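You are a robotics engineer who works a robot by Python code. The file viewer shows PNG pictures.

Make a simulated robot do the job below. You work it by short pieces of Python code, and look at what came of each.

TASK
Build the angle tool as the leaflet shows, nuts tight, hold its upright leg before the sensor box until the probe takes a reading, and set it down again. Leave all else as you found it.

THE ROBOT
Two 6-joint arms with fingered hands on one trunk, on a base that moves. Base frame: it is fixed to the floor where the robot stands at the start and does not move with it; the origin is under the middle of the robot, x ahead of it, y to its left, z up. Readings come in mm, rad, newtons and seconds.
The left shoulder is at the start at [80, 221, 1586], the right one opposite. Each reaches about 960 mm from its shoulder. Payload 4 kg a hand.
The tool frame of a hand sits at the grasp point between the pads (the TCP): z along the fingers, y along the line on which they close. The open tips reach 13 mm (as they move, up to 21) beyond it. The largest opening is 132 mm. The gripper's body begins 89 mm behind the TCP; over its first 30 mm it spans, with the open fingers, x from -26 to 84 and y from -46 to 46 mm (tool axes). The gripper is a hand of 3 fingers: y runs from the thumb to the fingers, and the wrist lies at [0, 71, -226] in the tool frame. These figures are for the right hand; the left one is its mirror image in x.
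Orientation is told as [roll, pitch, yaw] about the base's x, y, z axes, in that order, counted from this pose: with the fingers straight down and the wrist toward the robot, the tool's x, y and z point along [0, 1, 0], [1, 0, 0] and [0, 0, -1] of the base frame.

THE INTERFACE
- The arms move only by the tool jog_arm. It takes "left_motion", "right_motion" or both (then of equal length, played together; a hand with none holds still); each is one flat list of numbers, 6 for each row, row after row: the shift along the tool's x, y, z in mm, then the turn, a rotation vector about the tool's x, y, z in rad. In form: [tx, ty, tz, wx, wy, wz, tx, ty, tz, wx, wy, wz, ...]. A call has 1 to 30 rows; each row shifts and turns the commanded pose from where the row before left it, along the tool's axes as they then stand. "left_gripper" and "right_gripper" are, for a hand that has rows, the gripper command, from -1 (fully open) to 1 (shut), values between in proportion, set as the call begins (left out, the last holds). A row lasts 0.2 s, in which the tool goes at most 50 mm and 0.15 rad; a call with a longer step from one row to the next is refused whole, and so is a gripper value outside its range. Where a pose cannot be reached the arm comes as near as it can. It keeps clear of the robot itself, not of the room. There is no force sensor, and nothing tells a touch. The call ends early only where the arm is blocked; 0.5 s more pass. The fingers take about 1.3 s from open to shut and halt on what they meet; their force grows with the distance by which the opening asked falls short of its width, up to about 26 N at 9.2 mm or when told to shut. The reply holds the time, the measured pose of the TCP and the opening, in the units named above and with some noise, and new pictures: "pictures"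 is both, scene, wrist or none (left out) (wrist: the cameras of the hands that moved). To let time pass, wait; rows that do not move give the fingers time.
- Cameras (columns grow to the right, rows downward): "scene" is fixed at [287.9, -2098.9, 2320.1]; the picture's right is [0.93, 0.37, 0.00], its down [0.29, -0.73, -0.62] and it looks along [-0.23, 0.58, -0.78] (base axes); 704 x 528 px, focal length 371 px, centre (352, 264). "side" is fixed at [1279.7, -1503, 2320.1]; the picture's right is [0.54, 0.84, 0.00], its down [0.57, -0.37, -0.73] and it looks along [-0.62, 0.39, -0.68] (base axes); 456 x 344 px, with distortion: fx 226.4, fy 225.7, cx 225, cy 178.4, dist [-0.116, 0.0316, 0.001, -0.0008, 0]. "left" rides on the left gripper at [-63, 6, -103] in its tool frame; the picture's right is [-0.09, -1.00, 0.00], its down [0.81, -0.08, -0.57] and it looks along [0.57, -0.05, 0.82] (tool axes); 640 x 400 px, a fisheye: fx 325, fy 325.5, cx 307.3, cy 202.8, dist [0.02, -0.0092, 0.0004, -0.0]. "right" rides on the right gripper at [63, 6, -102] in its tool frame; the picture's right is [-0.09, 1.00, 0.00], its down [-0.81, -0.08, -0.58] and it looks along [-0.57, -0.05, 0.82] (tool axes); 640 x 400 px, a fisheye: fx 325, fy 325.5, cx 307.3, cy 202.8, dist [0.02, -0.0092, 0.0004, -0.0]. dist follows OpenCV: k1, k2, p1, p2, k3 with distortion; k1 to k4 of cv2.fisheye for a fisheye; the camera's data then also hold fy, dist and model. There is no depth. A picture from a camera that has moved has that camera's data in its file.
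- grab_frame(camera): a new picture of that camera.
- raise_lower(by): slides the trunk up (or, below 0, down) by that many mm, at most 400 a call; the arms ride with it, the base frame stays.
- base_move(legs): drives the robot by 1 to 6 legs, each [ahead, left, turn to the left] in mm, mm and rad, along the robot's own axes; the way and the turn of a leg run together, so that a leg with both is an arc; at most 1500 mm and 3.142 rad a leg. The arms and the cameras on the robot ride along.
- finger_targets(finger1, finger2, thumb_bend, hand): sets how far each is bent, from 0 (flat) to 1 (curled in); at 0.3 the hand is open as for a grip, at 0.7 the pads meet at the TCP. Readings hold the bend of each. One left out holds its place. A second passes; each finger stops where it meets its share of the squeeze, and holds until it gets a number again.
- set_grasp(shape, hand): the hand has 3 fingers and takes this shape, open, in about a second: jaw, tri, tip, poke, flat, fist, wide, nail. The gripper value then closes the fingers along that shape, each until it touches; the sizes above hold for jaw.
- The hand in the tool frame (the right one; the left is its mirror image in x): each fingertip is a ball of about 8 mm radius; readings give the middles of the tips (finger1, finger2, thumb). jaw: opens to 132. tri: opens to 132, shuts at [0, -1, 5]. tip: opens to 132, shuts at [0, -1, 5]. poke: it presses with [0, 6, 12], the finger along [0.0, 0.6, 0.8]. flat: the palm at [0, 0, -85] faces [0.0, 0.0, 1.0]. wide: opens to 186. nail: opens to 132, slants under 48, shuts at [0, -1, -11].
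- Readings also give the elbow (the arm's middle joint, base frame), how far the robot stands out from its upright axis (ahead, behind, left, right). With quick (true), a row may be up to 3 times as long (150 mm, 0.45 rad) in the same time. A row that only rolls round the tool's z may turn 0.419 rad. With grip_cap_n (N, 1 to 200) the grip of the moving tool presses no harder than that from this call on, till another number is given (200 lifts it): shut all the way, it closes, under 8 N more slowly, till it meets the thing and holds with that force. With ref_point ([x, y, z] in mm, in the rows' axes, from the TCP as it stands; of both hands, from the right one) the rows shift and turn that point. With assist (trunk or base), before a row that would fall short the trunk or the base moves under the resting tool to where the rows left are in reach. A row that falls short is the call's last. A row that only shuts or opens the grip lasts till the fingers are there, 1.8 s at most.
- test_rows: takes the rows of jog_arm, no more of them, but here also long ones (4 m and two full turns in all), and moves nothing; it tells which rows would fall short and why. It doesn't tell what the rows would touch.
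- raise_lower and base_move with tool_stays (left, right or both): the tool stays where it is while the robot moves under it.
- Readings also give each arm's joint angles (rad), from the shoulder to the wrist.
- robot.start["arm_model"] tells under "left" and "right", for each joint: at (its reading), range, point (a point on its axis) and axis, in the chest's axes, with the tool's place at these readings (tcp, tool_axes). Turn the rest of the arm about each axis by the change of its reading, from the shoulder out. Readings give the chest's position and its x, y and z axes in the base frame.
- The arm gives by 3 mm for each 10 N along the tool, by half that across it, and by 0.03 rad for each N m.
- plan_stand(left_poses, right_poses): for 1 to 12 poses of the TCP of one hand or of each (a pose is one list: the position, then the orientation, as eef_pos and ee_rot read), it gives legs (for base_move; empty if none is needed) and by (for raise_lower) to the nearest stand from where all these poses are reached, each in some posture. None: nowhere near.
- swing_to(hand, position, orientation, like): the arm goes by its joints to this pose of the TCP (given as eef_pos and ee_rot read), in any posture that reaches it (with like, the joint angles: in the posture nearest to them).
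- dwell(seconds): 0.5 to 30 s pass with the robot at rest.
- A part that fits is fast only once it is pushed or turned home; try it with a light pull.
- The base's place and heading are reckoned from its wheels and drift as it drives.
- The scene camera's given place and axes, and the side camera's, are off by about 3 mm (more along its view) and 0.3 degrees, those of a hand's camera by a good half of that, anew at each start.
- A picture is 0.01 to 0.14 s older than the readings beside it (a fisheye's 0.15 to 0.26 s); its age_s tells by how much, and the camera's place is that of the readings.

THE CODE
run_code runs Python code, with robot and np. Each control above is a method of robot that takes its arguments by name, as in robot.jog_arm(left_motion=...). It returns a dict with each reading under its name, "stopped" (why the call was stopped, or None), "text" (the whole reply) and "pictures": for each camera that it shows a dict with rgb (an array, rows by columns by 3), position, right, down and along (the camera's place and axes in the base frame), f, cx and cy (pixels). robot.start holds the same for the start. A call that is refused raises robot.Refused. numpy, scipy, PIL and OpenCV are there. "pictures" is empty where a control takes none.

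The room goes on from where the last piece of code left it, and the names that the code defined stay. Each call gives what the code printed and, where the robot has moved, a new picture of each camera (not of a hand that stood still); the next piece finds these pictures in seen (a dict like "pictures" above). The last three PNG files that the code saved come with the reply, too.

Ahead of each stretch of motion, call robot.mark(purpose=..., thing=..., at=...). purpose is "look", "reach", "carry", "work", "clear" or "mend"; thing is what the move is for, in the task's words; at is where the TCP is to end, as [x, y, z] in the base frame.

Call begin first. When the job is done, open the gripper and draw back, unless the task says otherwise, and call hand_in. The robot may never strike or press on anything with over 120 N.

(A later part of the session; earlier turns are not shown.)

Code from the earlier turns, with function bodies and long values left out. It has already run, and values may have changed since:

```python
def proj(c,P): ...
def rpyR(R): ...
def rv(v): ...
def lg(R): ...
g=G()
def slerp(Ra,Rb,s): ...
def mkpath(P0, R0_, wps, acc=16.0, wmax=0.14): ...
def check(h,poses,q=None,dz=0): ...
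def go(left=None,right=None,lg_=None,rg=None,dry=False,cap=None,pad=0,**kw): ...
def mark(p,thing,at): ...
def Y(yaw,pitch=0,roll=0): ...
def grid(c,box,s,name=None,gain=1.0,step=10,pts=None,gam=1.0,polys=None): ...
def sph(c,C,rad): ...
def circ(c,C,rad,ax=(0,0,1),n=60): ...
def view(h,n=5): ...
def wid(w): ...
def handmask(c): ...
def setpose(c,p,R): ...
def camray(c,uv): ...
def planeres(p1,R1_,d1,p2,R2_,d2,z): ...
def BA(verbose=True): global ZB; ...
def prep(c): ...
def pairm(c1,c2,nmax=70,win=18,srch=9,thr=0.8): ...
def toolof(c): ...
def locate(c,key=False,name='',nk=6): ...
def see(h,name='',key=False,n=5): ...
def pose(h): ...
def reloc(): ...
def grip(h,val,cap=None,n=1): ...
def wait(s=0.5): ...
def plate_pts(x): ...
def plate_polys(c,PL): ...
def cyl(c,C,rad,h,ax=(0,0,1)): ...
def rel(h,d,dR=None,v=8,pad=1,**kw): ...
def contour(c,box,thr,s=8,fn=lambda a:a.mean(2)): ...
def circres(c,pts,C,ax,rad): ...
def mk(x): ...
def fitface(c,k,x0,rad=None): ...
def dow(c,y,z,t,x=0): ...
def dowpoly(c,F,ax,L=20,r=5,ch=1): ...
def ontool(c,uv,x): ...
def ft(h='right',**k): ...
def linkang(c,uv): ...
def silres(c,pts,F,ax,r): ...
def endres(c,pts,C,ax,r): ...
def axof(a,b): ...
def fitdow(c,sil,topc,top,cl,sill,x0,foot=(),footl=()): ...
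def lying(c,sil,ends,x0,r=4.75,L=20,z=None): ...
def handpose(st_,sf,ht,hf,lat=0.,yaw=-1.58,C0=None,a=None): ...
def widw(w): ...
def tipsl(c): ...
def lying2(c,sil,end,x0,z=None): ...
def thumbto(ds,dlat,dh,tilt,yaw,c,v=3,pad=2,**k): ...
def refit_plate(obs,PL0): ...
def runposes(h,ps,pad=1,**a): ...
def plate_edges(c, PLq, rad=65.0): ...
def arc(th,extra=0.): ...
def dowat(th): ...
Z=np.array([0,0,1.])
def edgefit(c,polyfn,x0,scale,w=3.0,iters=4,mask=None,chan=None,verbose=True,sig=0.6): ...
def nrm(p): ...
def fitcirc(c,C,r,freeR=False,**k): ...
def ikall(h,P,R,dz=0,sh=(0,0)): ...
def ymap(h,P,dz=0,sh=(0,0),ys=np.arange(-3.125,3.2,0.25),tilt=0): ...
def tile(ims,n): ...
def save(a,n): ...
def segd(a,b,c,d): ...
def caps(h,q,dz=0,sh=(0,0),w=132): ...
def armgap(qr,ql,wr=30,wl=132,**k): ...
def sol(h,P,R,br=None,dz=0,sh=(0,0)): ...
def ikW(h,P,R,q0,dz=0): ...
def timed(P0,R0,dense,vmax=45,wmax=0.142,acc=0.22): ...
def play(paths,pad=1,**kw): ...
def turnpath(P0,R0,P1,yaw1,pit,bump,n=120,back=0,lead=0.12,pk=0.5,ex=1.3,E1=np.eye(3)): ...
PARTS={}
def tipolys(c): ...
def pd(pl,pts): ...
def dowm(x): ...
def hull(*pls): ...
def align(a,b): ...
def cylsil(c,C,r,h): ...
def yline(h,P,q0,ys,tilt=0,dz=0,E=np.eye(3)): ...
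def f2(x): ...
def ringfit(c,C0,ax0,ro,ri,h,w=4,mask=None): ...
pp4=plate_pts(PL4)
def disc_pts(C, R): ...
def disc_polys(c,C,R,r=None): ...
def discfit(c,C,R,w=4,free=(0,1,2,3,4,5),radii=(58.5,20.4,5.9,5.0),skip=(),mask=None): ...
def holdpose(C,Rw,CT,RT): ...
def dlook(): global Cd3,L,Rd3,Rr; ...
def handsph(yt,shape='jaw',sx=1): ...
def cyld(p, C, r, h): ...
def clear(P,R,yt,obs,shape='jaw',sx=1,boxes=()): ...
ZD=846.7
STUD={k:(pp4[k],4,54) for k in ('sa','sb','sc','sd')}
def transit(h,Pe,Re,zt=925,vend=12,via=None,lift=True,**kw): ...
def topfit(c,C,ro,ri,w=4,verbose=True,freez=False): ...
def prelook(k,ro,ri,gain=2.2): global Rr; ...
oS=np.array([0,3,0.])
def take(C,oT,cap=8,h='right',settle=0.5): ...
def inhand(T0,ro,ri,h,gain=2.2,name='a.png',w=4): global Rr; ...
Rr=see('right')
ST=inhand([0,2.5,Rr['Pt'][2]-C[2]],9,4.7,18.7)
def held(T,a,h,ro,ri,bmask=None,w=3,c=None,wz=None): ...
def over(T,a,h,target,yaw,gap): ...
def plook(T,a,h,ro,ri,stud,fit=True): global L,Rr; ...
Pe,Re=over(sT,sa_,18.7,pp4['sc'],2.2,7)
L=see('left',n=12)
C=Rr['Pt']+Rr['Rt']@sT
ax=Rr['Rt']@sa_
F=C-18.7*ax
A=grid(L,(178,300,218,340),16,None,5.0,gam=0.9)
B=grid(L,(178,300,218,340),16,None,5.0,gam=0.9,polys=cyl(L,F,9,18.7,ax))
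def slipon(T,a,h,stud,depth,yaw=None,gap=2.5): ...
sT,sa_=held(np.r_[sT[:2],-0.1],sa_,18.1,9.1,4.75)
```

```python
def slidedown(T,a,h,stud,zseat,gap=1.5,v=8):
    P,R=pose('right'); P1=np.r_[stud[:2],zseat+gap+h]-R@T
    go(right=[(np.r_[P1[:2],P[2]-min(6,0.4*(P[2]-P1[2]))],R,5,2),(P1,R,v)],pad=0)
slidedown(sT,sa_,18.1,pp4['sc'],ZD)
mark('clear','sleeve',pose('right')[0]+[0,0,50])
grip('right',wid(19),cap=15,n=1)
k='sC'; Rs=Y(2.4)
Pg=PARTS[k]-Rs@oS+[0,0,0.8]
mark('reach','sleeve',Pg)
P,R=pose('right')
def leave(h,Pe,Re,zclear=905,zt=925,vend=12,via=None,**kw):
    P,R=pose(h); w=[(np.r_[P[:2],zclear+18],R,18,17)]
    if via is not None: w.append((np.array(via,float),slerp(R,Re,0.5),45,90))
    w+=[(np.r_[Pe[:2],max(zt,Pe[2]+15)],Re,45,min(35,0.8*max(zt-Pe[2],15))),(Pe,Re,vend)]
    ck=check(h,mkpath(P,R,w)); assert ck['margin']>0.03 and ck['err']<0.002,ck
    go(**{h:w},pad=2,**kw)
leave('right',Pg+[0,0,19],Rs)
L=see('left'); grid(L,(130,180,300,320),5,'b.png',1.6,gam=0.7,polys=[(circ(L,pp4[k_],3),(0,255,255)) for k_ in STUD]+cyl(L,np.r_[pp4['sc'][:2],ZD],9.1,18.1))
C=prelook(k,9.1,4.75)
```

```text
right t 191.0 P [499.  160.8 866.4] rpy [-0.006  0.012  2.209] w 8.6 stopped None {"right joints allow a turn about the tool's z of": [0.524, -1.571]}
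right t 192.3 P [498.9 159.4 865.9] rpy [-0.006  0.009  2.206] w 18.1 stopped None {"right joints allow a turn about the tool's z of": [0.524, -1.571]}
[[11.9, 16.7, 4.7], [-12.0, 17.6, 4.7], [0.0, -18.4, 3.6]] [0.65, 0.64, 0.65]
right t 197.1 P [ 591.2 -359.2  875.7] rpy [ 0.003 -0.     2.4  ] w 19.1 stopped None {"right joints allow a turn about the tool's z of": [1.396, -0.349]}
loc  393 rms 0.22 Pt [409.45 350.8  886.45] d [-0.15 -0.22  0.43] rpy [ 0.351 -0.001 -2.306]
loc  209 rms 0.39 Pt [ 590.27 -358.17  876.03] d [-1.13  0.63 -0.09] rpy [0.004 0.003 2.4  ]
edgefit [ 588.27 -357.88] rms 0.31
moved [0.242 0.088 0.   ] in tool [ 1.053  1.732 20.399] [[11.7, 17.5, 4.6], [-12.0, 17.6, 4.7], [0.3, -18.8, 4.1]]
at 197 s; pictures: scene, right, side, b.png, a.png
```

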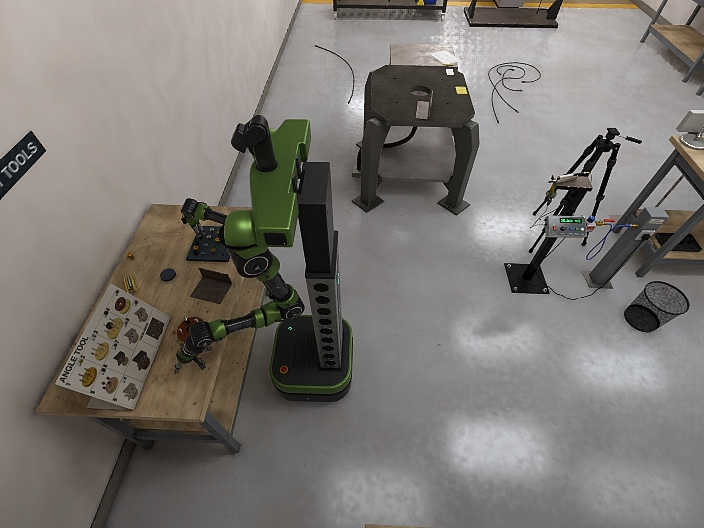

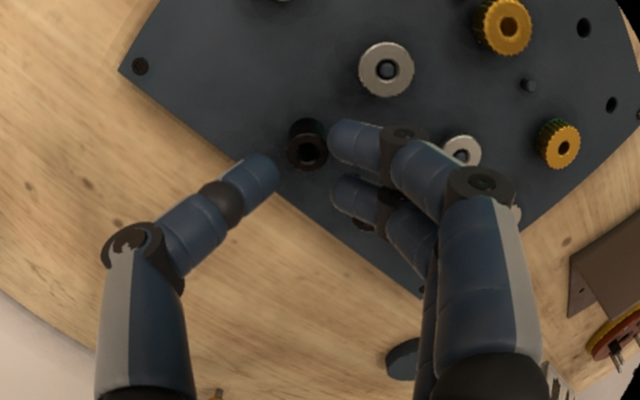

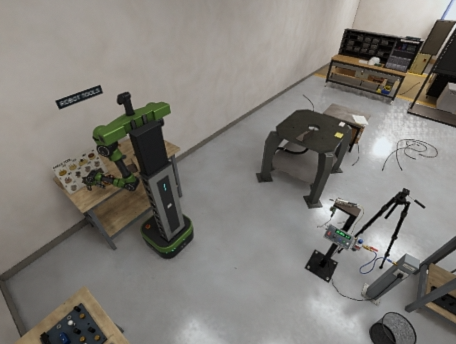

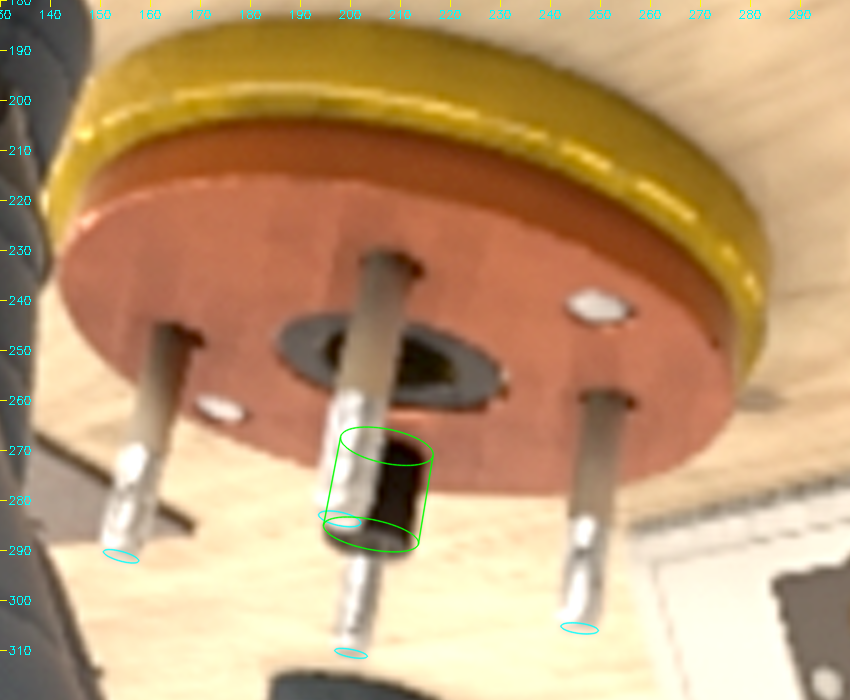

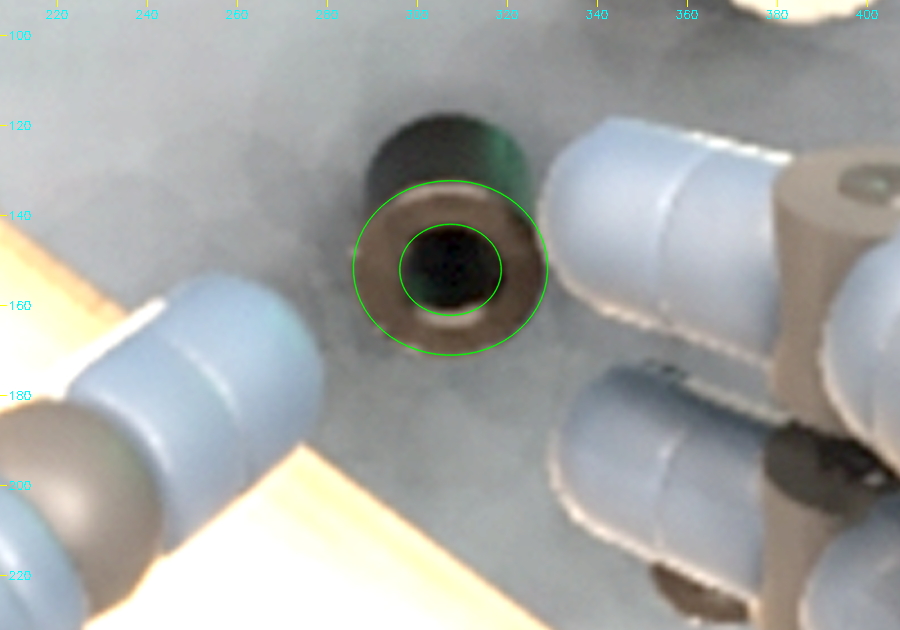

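```python
ZD=847.1; SH=18.4
def fetch(C,stud,yaw):
    global sT,sa_,Rr
    take(C,[0,2.8,0.0],settle=0)
    Rr=see('right'); z=Rr['Pt'][2]-C[2]-0.7
    print('grip depth',z, Rr['tips'].tolist())
    sT=np.array([-0.1,3.0,z]); sa_=np.array([0,0,-1.])
    Pe,Re=over(sT,sa_,SH,stud,yaw,7)
    mark('carry','sleeve',Pe-[0,0,46])
    transit('right',Pe,Re,zt=935,vend=10)
    sT,sa_=plook(sT,sa_,SH,9.1,4.75,stud)
fetch(C,pp4['sb'],2.12)
```

```text
right t 198.4 P [ 590.2 -358.3  855.6] rpy [-0.002 -0.006  2.401] w 19.1 stopped None {"right joints allow a turn about the tool's z of": [1.571, -0.349]}
right t 199.4 P [ 589.8 -358.4  855.3] rpy [-0.002 -0.006  2.401] w 10.5 stopped None {"right joints allow a turn about the tool's z of": [1.571, -0.349]}
[[12.0, 12.9, 4.8], [-11.9, 12.7, 5.3], [0.2, -13.0, 3.0]] [0.67, 0.68, 0.67]
loc  205 rms 0.38 Pt [ 589.94 -358.5   856.19] d [ 0.19 -0.86  0.47] rpy [-0.001 -0.003  2.4  ]
grip depth -0.14411143473462285 [[12.0, 12.9, 4.8], [-11.9, 12.7, 5.3], [0.2, -13.0, 3.0]]
right t 204.4 P [506.5 215.3 911.9] rpy [-0.002 -0.001  2.118] w 10.1 stopped None {"right joints allow a turn about the tool's z of": [0.698, -1.571]}
loc  420 rms 0.23 Pt [507.63 215.89 912.13] d [ 1.18  0.25 -0.32] rpy [-0.003  0.001  2.117]
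loc  420 rms 0.24 Pt [409.44 351.75 886.09] d [-1.33  0.28  0.2 ] rpy [ 0.351 -0.002 -2.306]
edgefit [ 0.31  3.38 -0.    0.04] rms 0.26
T [ 0.31   3.377 -0.144] a [-0.002  0.038 -0.999] foot-stud [ 1.709 -1.34   5.802] ax [-0.021  0.033  0.999]
at 204 s; pictures: scene, right, side, a.png
```

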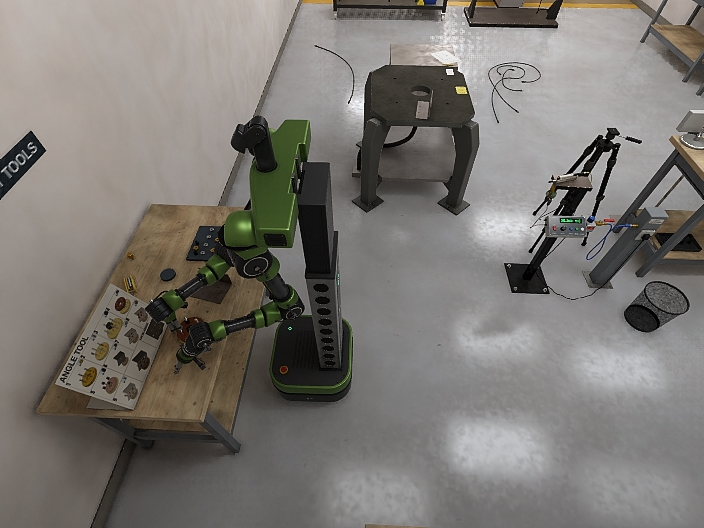

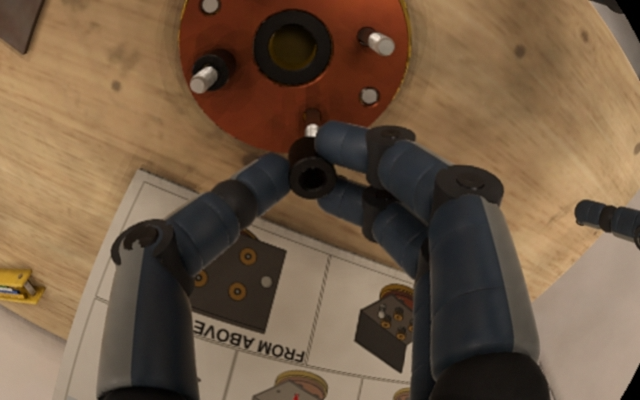

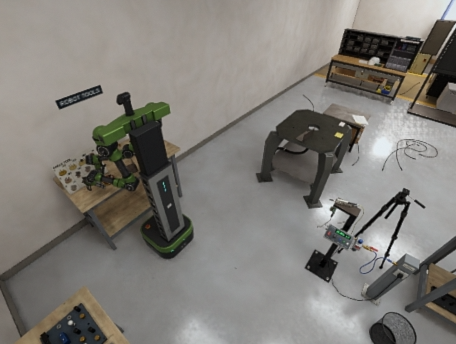

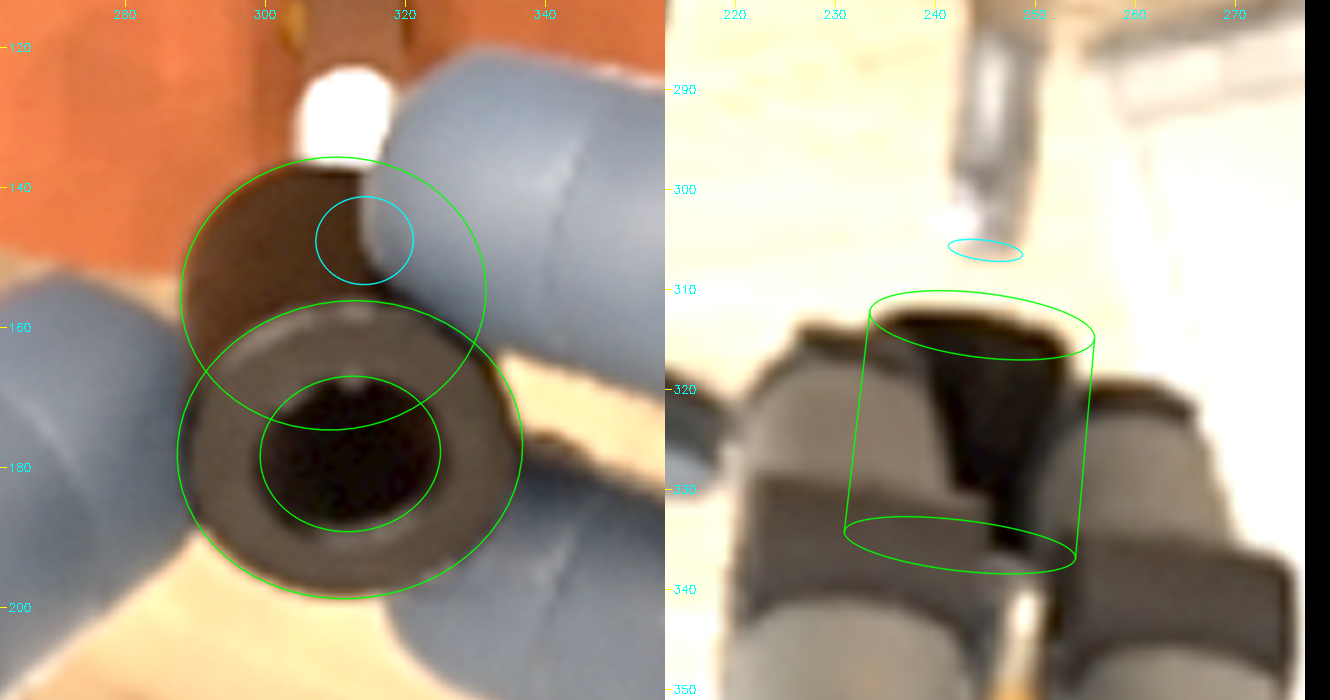

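```python
def seat(stud,T,a,h,ro,ri,zseat,depth=9,thing='sleeve',bias=(0.4,0,0),open_=19):
    T2=T+np.array(bias)
    slipon(T2,a,h,stud,depth)
    T3,a3=plook(T,a,h,ro,ri,stud)
    dz=(Rr['Pt']+Rr['Rt']@(T3-h*a3)-stud)
    ok=np.linalg.norm(T3-T)<1.3 and np.linalg.norm(a3-a)<0.15 and dz[2]<-depth+2.5 and np.hypot(*dz[:2])<1.6
    print('ok',ok)
    if not ok: return False
    slidedown(T3,a3,h,stud,zseat)
    mark('clear',thing,pose('right')[0]+[0,0,50]); grip('right',wid(open_),cap=15,n=1); return True
def goto(k,yaw,oT,thing,ro,ri,up=19,**kw):
    Rs=Y(yaw); Pg=PARTS[k]-Rs@np.array(oT,float); mark('reach',thing,Pg)
    leave('right',Pg+[0,0,up],Rs,**kw)
    L=see('left'); grid(L,(130,180,300,320),5,'b.png',1.6,gam=0.7,polys=[(circ(L,pp4[k_],3),(0,255,255)) for k_ in STUD])
    return prelook(k,ro,ri)
if seat(pp4['sb'],sT,sa_,SH,9.1,4.75,ZD):
    C=goto('sB',1.72,[0,3.5,0.5],'sleeve',9.1,4.75)
```

```text
right t 206.0 P [505.3 216.9 898.6] rpy [-0.004 -0.044  2.119] w 9.5 stopped None {"right joints allow a turn about the tool's z of": [0.698, -1.571]}
loc  420 rms 0.24 Pt [506.75 216.17 897.86] d [ 1.95 -1.28 -1.31] rpy [-0.004 -0.042  2.117]
loc  420 rms 0.25 Pt [409.38 351.78 886.16] d [-1.3   0.29  0.26] rpy [ 0.351 -0.001 -2.306]
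edgefit [0.39 2.75 0.01 0.  ] rms 0.28
T [ 0.39   2.751 -0.144] a [ 0.011  0.    -1.   ] foot-stud [ 0.543 -0.258 -8.347] ax [ 0.009 -0.043  0.999]
ok True
right t 207.5 P [504.7 218.1 866.6] rpy [-0.005 -0.043  2.118] w 9.5 stopped None {"right joints allow a turn about the tool's z of": [0.349, -1.571]}
right t 208.7 P [504.3 216.7 866.5] rpy [-0.003 -0.044  2.119] w 17.5 stopped None {"right joints allow a turn about the tool's z of": [0.349, -1.571]}
[[12.0, 17.5, 5.7], [-12.5, 16.5, 5.3], [0.0, -17.9, 4.5]] [0.65, 0.65, 0.65]
right t 213.8 P [ 593.2 -317.   876.8] rpy [-0.001  0.001  1.716] w 18.3 stopped None {"right joints allow a turn about the tool's z of": [0.698, -1.047]}
loc  393 rms 0.22 Pt [409.46 350.88 886.42] d [ 0.94 -0.6   0.13] rpy [ 0.351 -0.001 -2.306]
loc  271 rms 0.38 Pt [ 592.57 -317.2   876.94] d [-0.59 -0.68 -0.22] rpy [-0.001  0.005  1.716]
edgefit [ 593.01 -312.6 ] rms 0.43
moved [-0.293  0.304  0.   ] in tool [-1.089  4.594 21.216] [[12.1, 17.5, 5.0], [-12.5, 16.5, 5.3], [0.0, -17.9, 4.5]]
at 214 s; pictures: scene, right, side, b.png, a.png
```

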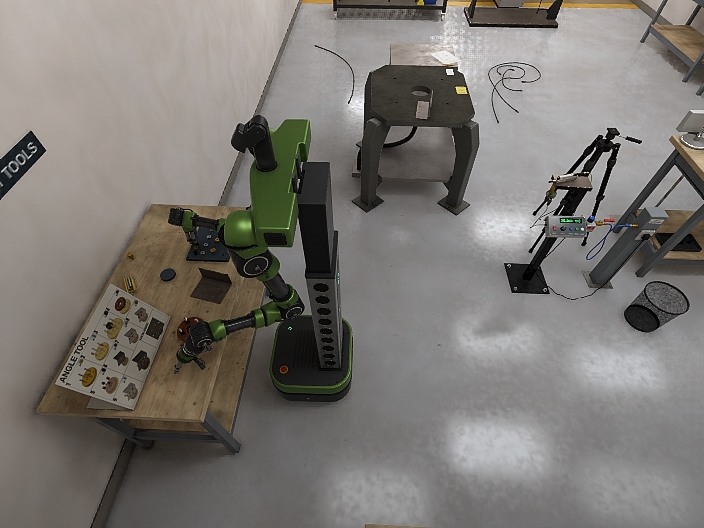

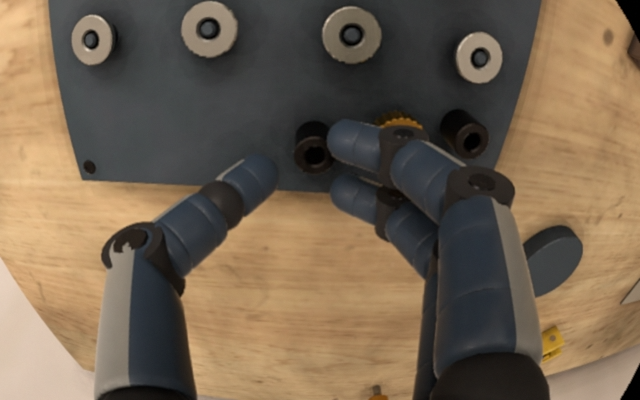

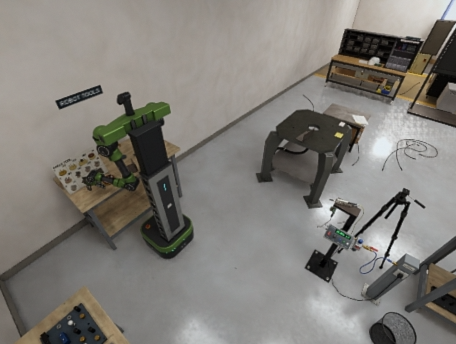

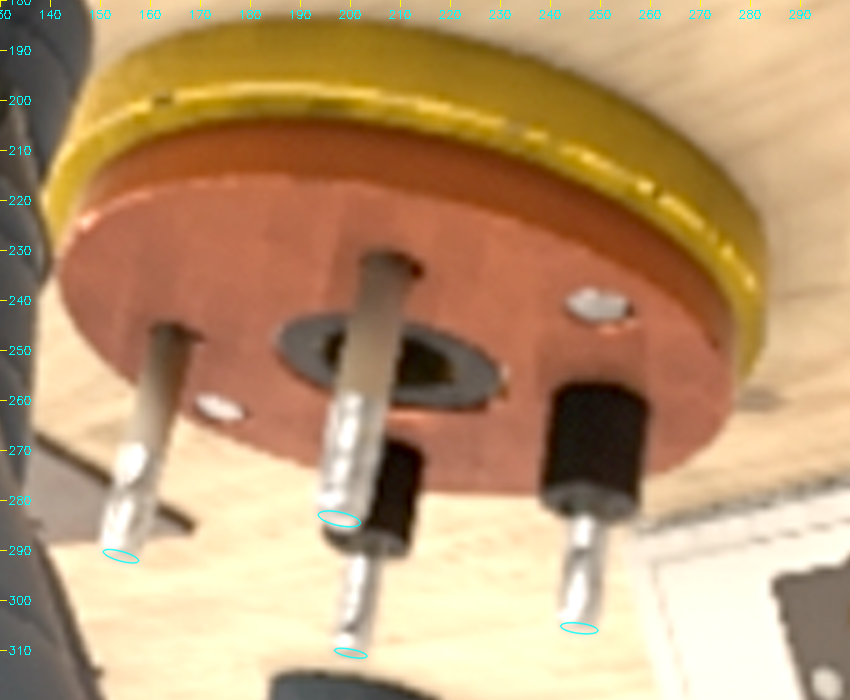

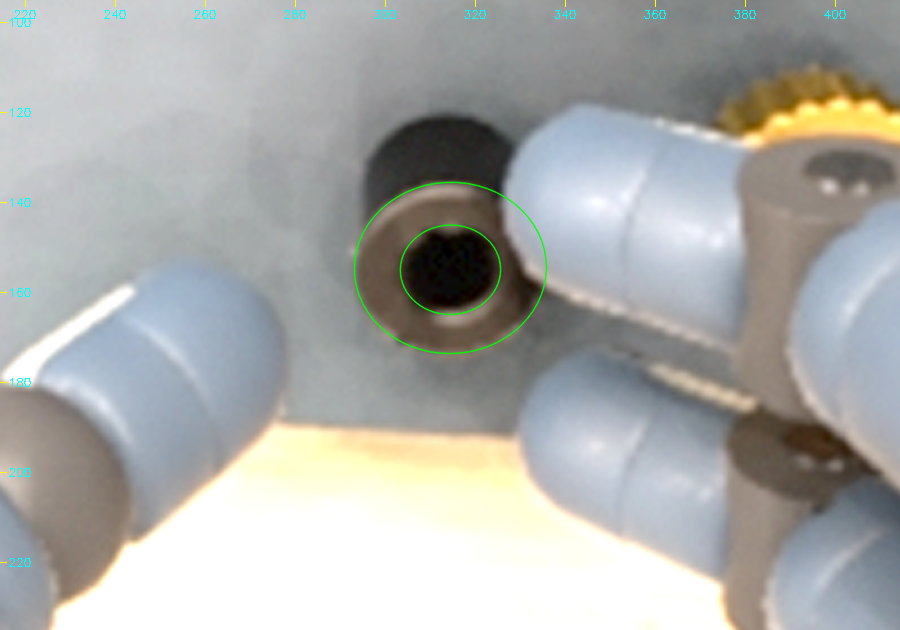

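```python
def gapat(P,R,w=20):
    q,e,m=ikW('right',P,R,g.r['right_joint angles']); return round(m,2),armgap(q,g.r['left_joint angles'],wr=w)
print(gapat(np.r_[pp4['sa'][:2],866],Y(2.15)),gapat(np.r_[pp4['sa'][:2],915],Y(2.15)))
def fetch(C,stud,yaw,oT=(0,2.8,0.0)):
    global sT,sa_,Rr
    take(C,oT,settle=0)
    Rr=see('right'); z=Rr['Pt'][2]-C[2]-0.7
    print('grip depth',z, Rr['tips'].tolist())
    sT=np.array([0.1,3.0,z]); sa_=np.array([0,0,-1.])
    Pe,Re=over(sT,sa_,SH,stud,yaw,7)
    mark('carry','sleeve',Pe-[0,0,46])
    transit('right',Pe,Re,zt=935,vend=10)
    sT,sa_=plook(sT,sa_,SH,9.1,4.75,stud)
if gapat(np.r_[pp4['sa'][:2],866],Y(2.15))[1][0]>10: fetch(C,pp4['sa'],2.15,(0,3.4,0.4))
```

```text
(np.float64(0.22), (23, 1, 2)) (np.float64(0.1), (40, 1, 1))
right t 214.9 P [ 595.2 -314.7  858.1] rpy [-0.    -0.001  1.717] w 18.3 stopped None {"right joints allow a turn about the tool's z of": [0.698, -1.047]}
right t 216.0 P [ 595.2 -314.8  858. ] rpy [-0.001 -0.001  1.717] w 8.7 stopped None {"right joints allow a turn about the tool's z of": [0.698, -1.047]}
[[11.6, 15.0, 5.0], [-12.3, 9.1, 5.2], [-0.8, -13.6, 4.0]] [0.66, 0.7, 0.67]
loc  257 rms 0.41 Pt [ 595.99 -314.54  858.16] d [ 1.24 -0.28 -0.07] rpy [-0.001  0.004  1.717]
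grip depth 1.7602745279800047 [[11.6, 15.0, 5.0], [-12.3, 9.1, 5.2], [-0.8, -13.6, 4.0]]
Traceback (most recent call last):
  File "code147", line 14, in <module>
    if gapat(np.r_[pp4['sa'][:2],866],Y(2.15))[1][0]>10: fetch(C,pp4['sa'],2.15,(0,3.4,0.4))
                                                         ~~~~~^^^^^^^^^^^^^^^^^^^^^^^^^^^^^^
  File "code147", line 12, in fetch
    transit('right',Pe,Re,zt=935,vend=10)
    ~~~~~~~^^^^^^^^^^^^^^^^^^^^^^^^^^^^^^
  File "code139", line 7, in transit
    assert ck['margin']>0.03 and ck['err']<0.002,ck
           ^^^^^^^^^^^^^^^^^^^^^^^^^^^^^^^^^^^^^
AssertionError: {'margin': np.float64(-0.0), 'err': np.float64(0.0), 'dq': np.float64(0.12), 'q': array([-0.98,  0.67,  0.  ,  1.01, -0.68, -1.91, -1.33])}
at 216 s; pictures: scene, right, side
```

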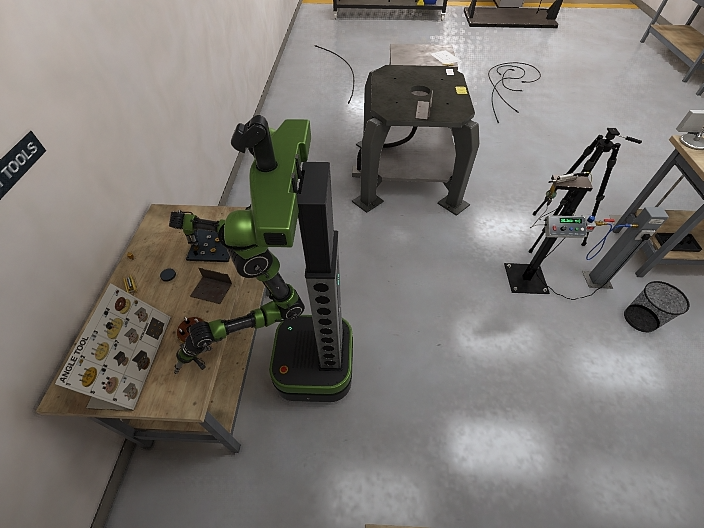

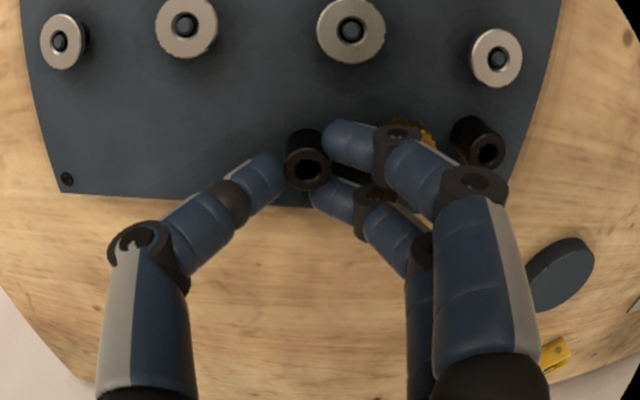

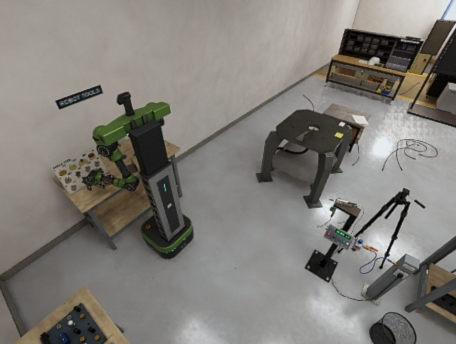

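```python
wait(0.5)
ST=inhand([2.3,1.5,1.8],9.1,4.75,SH)
print(gapat(np.r_[pp4['sa'][:2],935],Y(2.35)),gapat(np.r_[pp4['sa'][:2],866],Y(2.35)))
```

```text
loc  253 rms 0.40 Pt [ 595.99 -314.61  857.99] d [ 1.24 -0.34 -0.24] rpy [-0.001  0.004  1.717]
edgefit [ 592.37 -312.09] rms 0.31
top in tool [3.218 3.027 1.793] [[11.6, 15.0, 5.0], [-12.5, 8.0, 4.8], [0.0, -12.8, 4.0]]
(np.float64(0.15), (44, 1, 1)) (np.float64(0.3), (23, 1, 2))
at 216 s; pictures: scene, side, a.png
```

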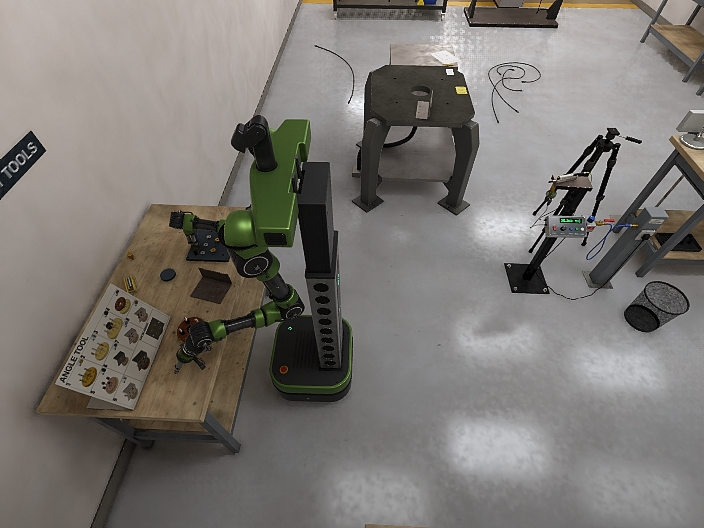

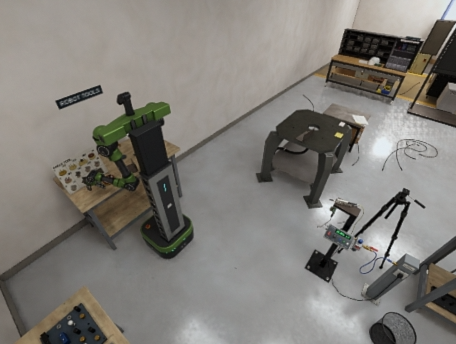

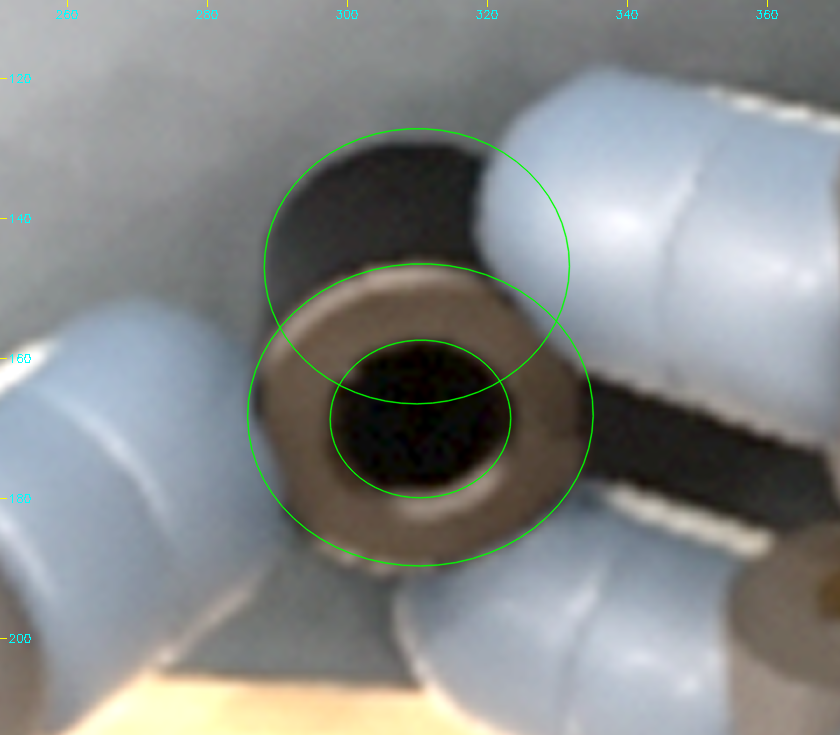

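```python
mark('carry','sleeve',np.r_[pp4['sa'][:2],866])
rel('right',[0,0,7],v=5,pad=1)
Rr=see('right'); sT,sa_=held(np.array([3.2,2.7,1.3]),np.array([0,0,-1.]),SH,9.1,4.75); print(sT,sa_,Rr['tips'].tolist())
C=Rr['Pt']+Rr['Rt']@sT; ax=Rr['Rt']@sa_; u=proj(Rr,C)
_=grid(Rr,(u[0]-60,u[1]-60,u[0]+60,u[1]+45),7,'a.png',2.2,gam=0.7,polys=[circ(Rr,C,9.1,ax),circ(Rr,C,4.75,ax),circ(Rr,C-SH*ax,9.1,ax)],step=20)
```

```text
right t 217.2 P [ 594.5 -314.2  863.4] rpy [-0.002  0.001  1.717] w 8.0 stopped None {"right joints allow a turn about the tool's z of": [0.698, -1.047]}
loc  269 rms 0.38 Pt [ 594.89 -314.26  863.07] d [ 0.48 -0.67 -0.14] rpy [-0.001  0.004  1.717]
edgefit [3.44 2.99 0.05 0.02] rms 0.32
[3.435 2.993 1.3  ] [ 0.053  0.018 -0.998] [[11.7, 15.5, 6.0], [-12.5, 8.0, 4.8], [0.0, -12.8, 4.0]]
at 217 s; pictures: scene, right, side, a.png
```

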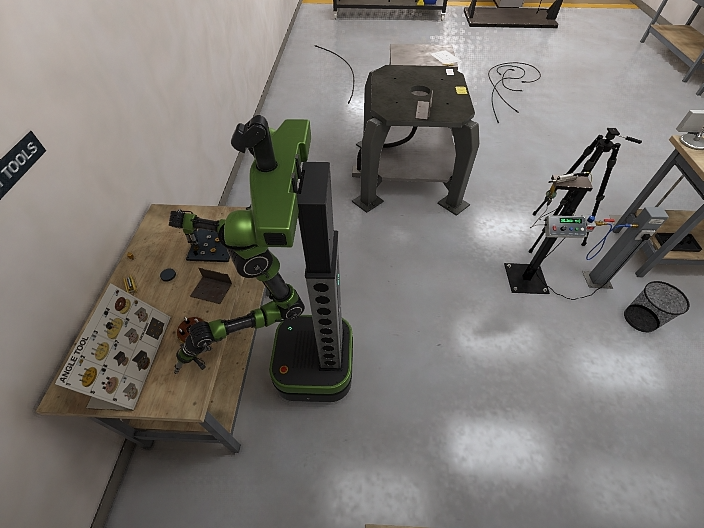

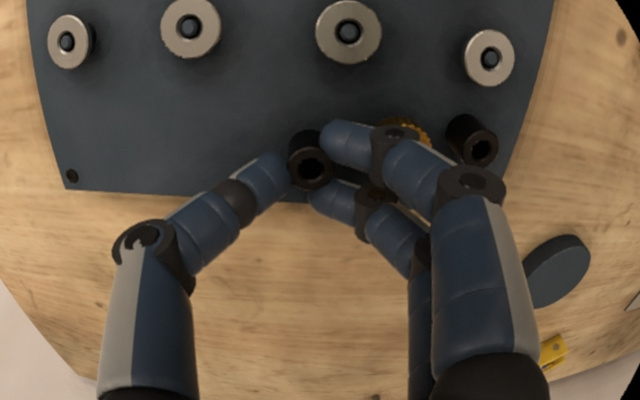

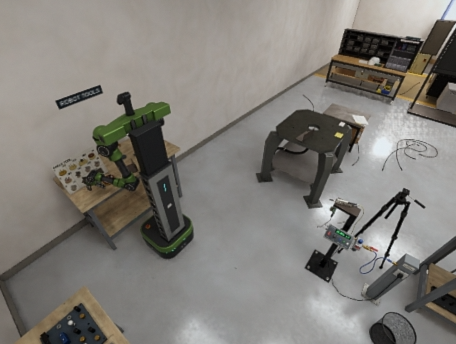

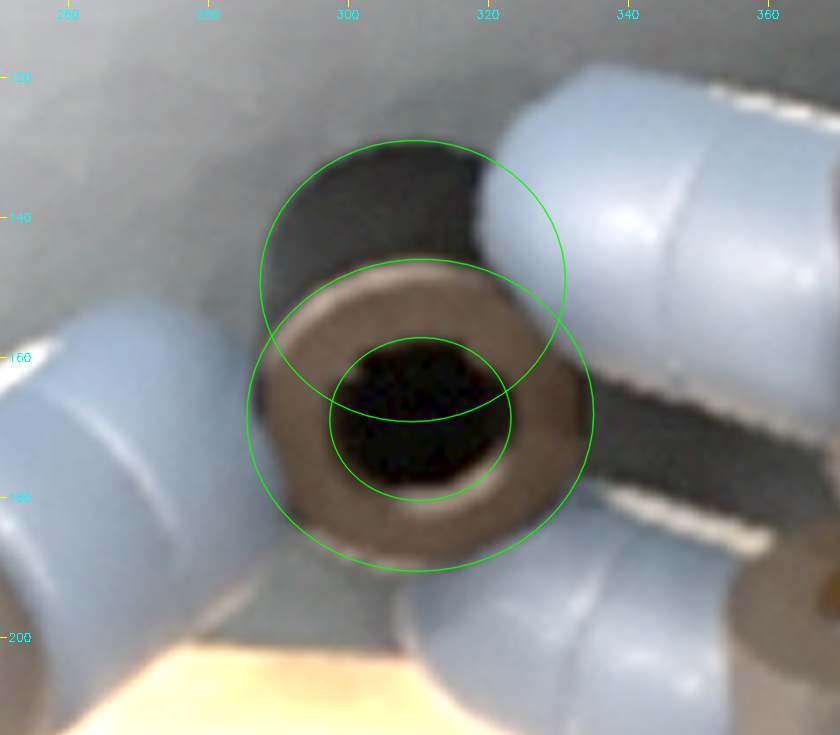

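```python
sa_=np.array([0.01,0.01,-1.]); stud=pp4['sa']
Pe,Re=over(sT,sa_,SH,stud,2.38,7)
transit('right',Pe,Re,zt=933,vend=10)
sT,sa_=plook(sT,sa_,SH,9.1,4.75,stud)
```

```text
right t 222.0 P [455.7 224.2 915.8] rpy [ 0.007 -0.015  2.379] w 8.2 stopped None {"right joints allow a turn about the tool's z of": [0.349, -1.396]}
loc  408 rms 0.30 Pt [456.09 224.44 915.73] d [ 0.83 -0.12 -0.34] rpy [ 0.007 -0.013  2.379]
loc  382 rms 0.25 Pt [409.41 351.77 886.03] d [0.04 0.06 1.13] rpy [ 0.351 -0.002 -2.306]
edgefit [2.76 3.15 0.01 0.03] rms 0.3
T [2.756 3.15  1.3  ] a [ 0.015  0.035 -0.999] foot-stud [-0.482 -0.331  8.013] ax [-0.022  0.009  1.   ]
at 222 s; pictures: scene, right, side, a.png
```

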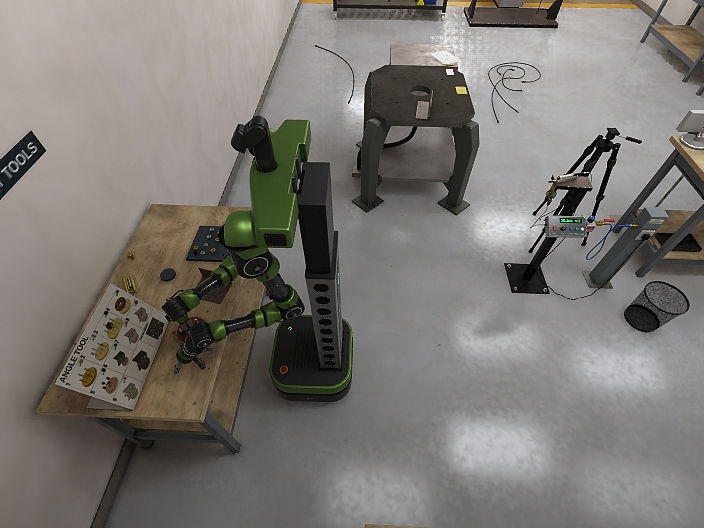

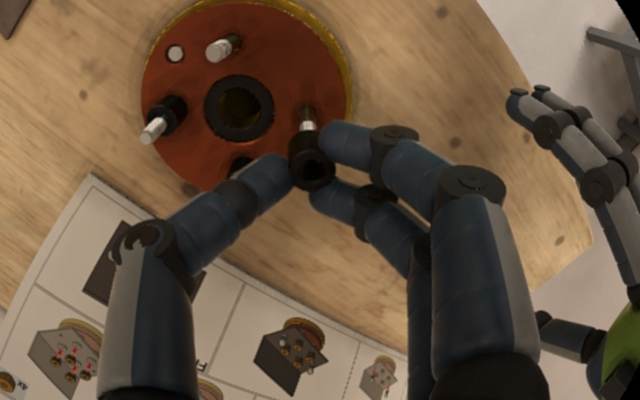

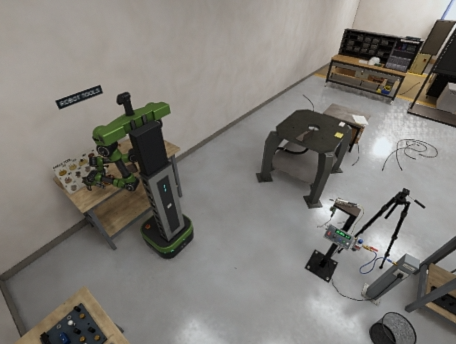

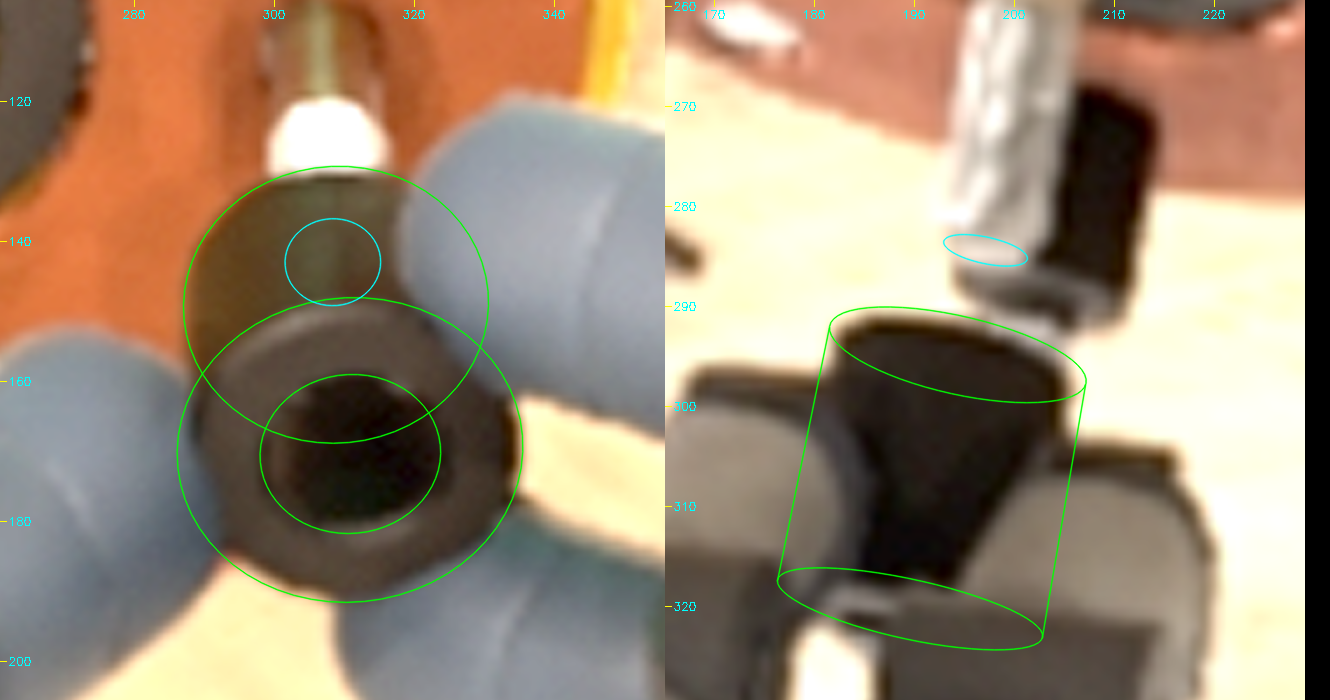

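```python
CMD={}; LOG=[]
if not hasattr(g,'jog0'): g.jog0=robot.jog_arm
class _RB:
    def __init__(s,r): s._r=r
    def __getattr__(s,k): return getattr(s._r,k)
    def jog_arm(s,**a):
        r=s._r.jog_arm(**a)
        for h in ('left','right'):
            if h+'_motion' in a and h in CMD:
                P,R,n=CMD[h]; d=0
                for row in np.array(a[h+'_motion']).reshape(-1,6): P=P+R@row[:3]; R=R@rv(row[3:]); d+=np.linalg.norm(row[:3])+100*np.linalg.norm(row[3:])
                CMD[h]=(P,R,n+d)
                if r['stopped']: del CMD[h]
        return r
if not isinstance(robot,_RB) and not hasattr(robot,'_r'): robot=_RB(robot)
pose0=pose if not hasattr(g,'pose0') else g.pose0; g.pose0=pose0
def pose(h):
    if h in CMD: return CMD[h][0].copy(),CMD[h][1].copy()
    return pose0(h)
def see(h,name='',key=False,n=5,upd=True):
    c=locate(view(h,n),key,name)
    if not upd: return c
    if h not in CMD: CMD[h]=(c['Pt'].copy(),c['Rt'].copy(),0.); return c
    P,R,d=CMD[h]
    if d>0:
        e=c['Pt']-P; er=lg(c['Rt']@R.T); LOG.append((h,g.r['time'],d,P.copy(),e,er)); print('   err vs cmd',e.round(2),er.round(4))
        K=0.65 if d>150 else 0.5
        CMD[h]=(P+K*e,rv(0.3*er)@R,0.)
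    return c
CMD['right']=(Rr['Pt'].copy(),Rr['Rt'].copy(),0.)
if seat(pp4['sa'],sT,np.array([0.01,0.02,-1.]),SH,9.1,4.75,ZD):
    C=goto('sA',2.92,[0,3.2,0.3],'sleeve',9.1,4.75,up=17)
```

```text
right t 223.6 P [457.3 224.9 898.7] rpy [ 0.01  -0.02   2.379] w 8.2 stopped None {"right joints allow a turn about the tool's z of": [0.524, -1.396]}
loc  402 rms 0.34 Pt [457.5  224.05 900.29] d [ 0.5  -1.25 -1.1 ] rpy [ 0.016 -0.02   2.379]
   err vs cmd [ 0.25 -0.83  1.6 ] [-0.004  0.004  0.   ]
loc  383 rms 0.25 Pt [409.39 351.88 885.91] d [0.02 0.16 1.01] rpy [ 0.351 -0.002 -2.306]
edgefit [2.61 3.17 0.01 0.01] rms 0.31
T [2.606 3.17  1.3  ] a [ 0.01   0.006 -1.   ] foot-stud [ 0.348 -0.33  -7.381] ax [ 0.014 -0.005  1.   ]
ok True
right t 225.2 P [456.9 224.5 868.2] rpy [ 0.012 -0.02   2.379] w 8.2 stopped None {"right joints allow a turn about the tool's z of": [1.222, -1.396]}
right t 226.7 P [456.9 224.5 868.2] rpy [ 0.012 -0.02   2.379] w 19.2 stopped None {"right joints allow a turn about the tool's z of": [1.222, -1.396]}
[[11.5, 17.9, 5.1], [-11.7, 17.6, 4.9], [-0.4, -17.6, 3.6]] [0.64, 0.65, 0.64]
right t 231.6 P [ 583.9 -243.9  872.9] rpy [-0.   -0.    2.92] w 20.0 stopped None {"right joints allow a turn about the tool's z of": [1.745, 0.0]}
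loc  383 rms 0.24 Pt [409.43 350.98 886.35] d [ 1.03 -0.45  1.35] rpy [ 0.352 -0.001 -2.306]
loc  207 rms 0.43 Pt [ 583.61 -242.42  873.95] d [ 0.62 -1.41  0.17] rpy [-0.001  0.001  2.928]
   err vs cmd [-0.24  1.51  1.02] [ 0.    -0.001  0.008]
edgefit [ 580.62 -242.78] rms 0.42
moved [-0.102  0.442  0.   ] in tool [ 1.001  2.857 18.307] [[11.5, 17.9, 5.1], [-11.7, 17.6, 4.9], [0.6, -18.6, 3.8]]
at 232 s; pictures: scene, right, side, b.png, a.png
```

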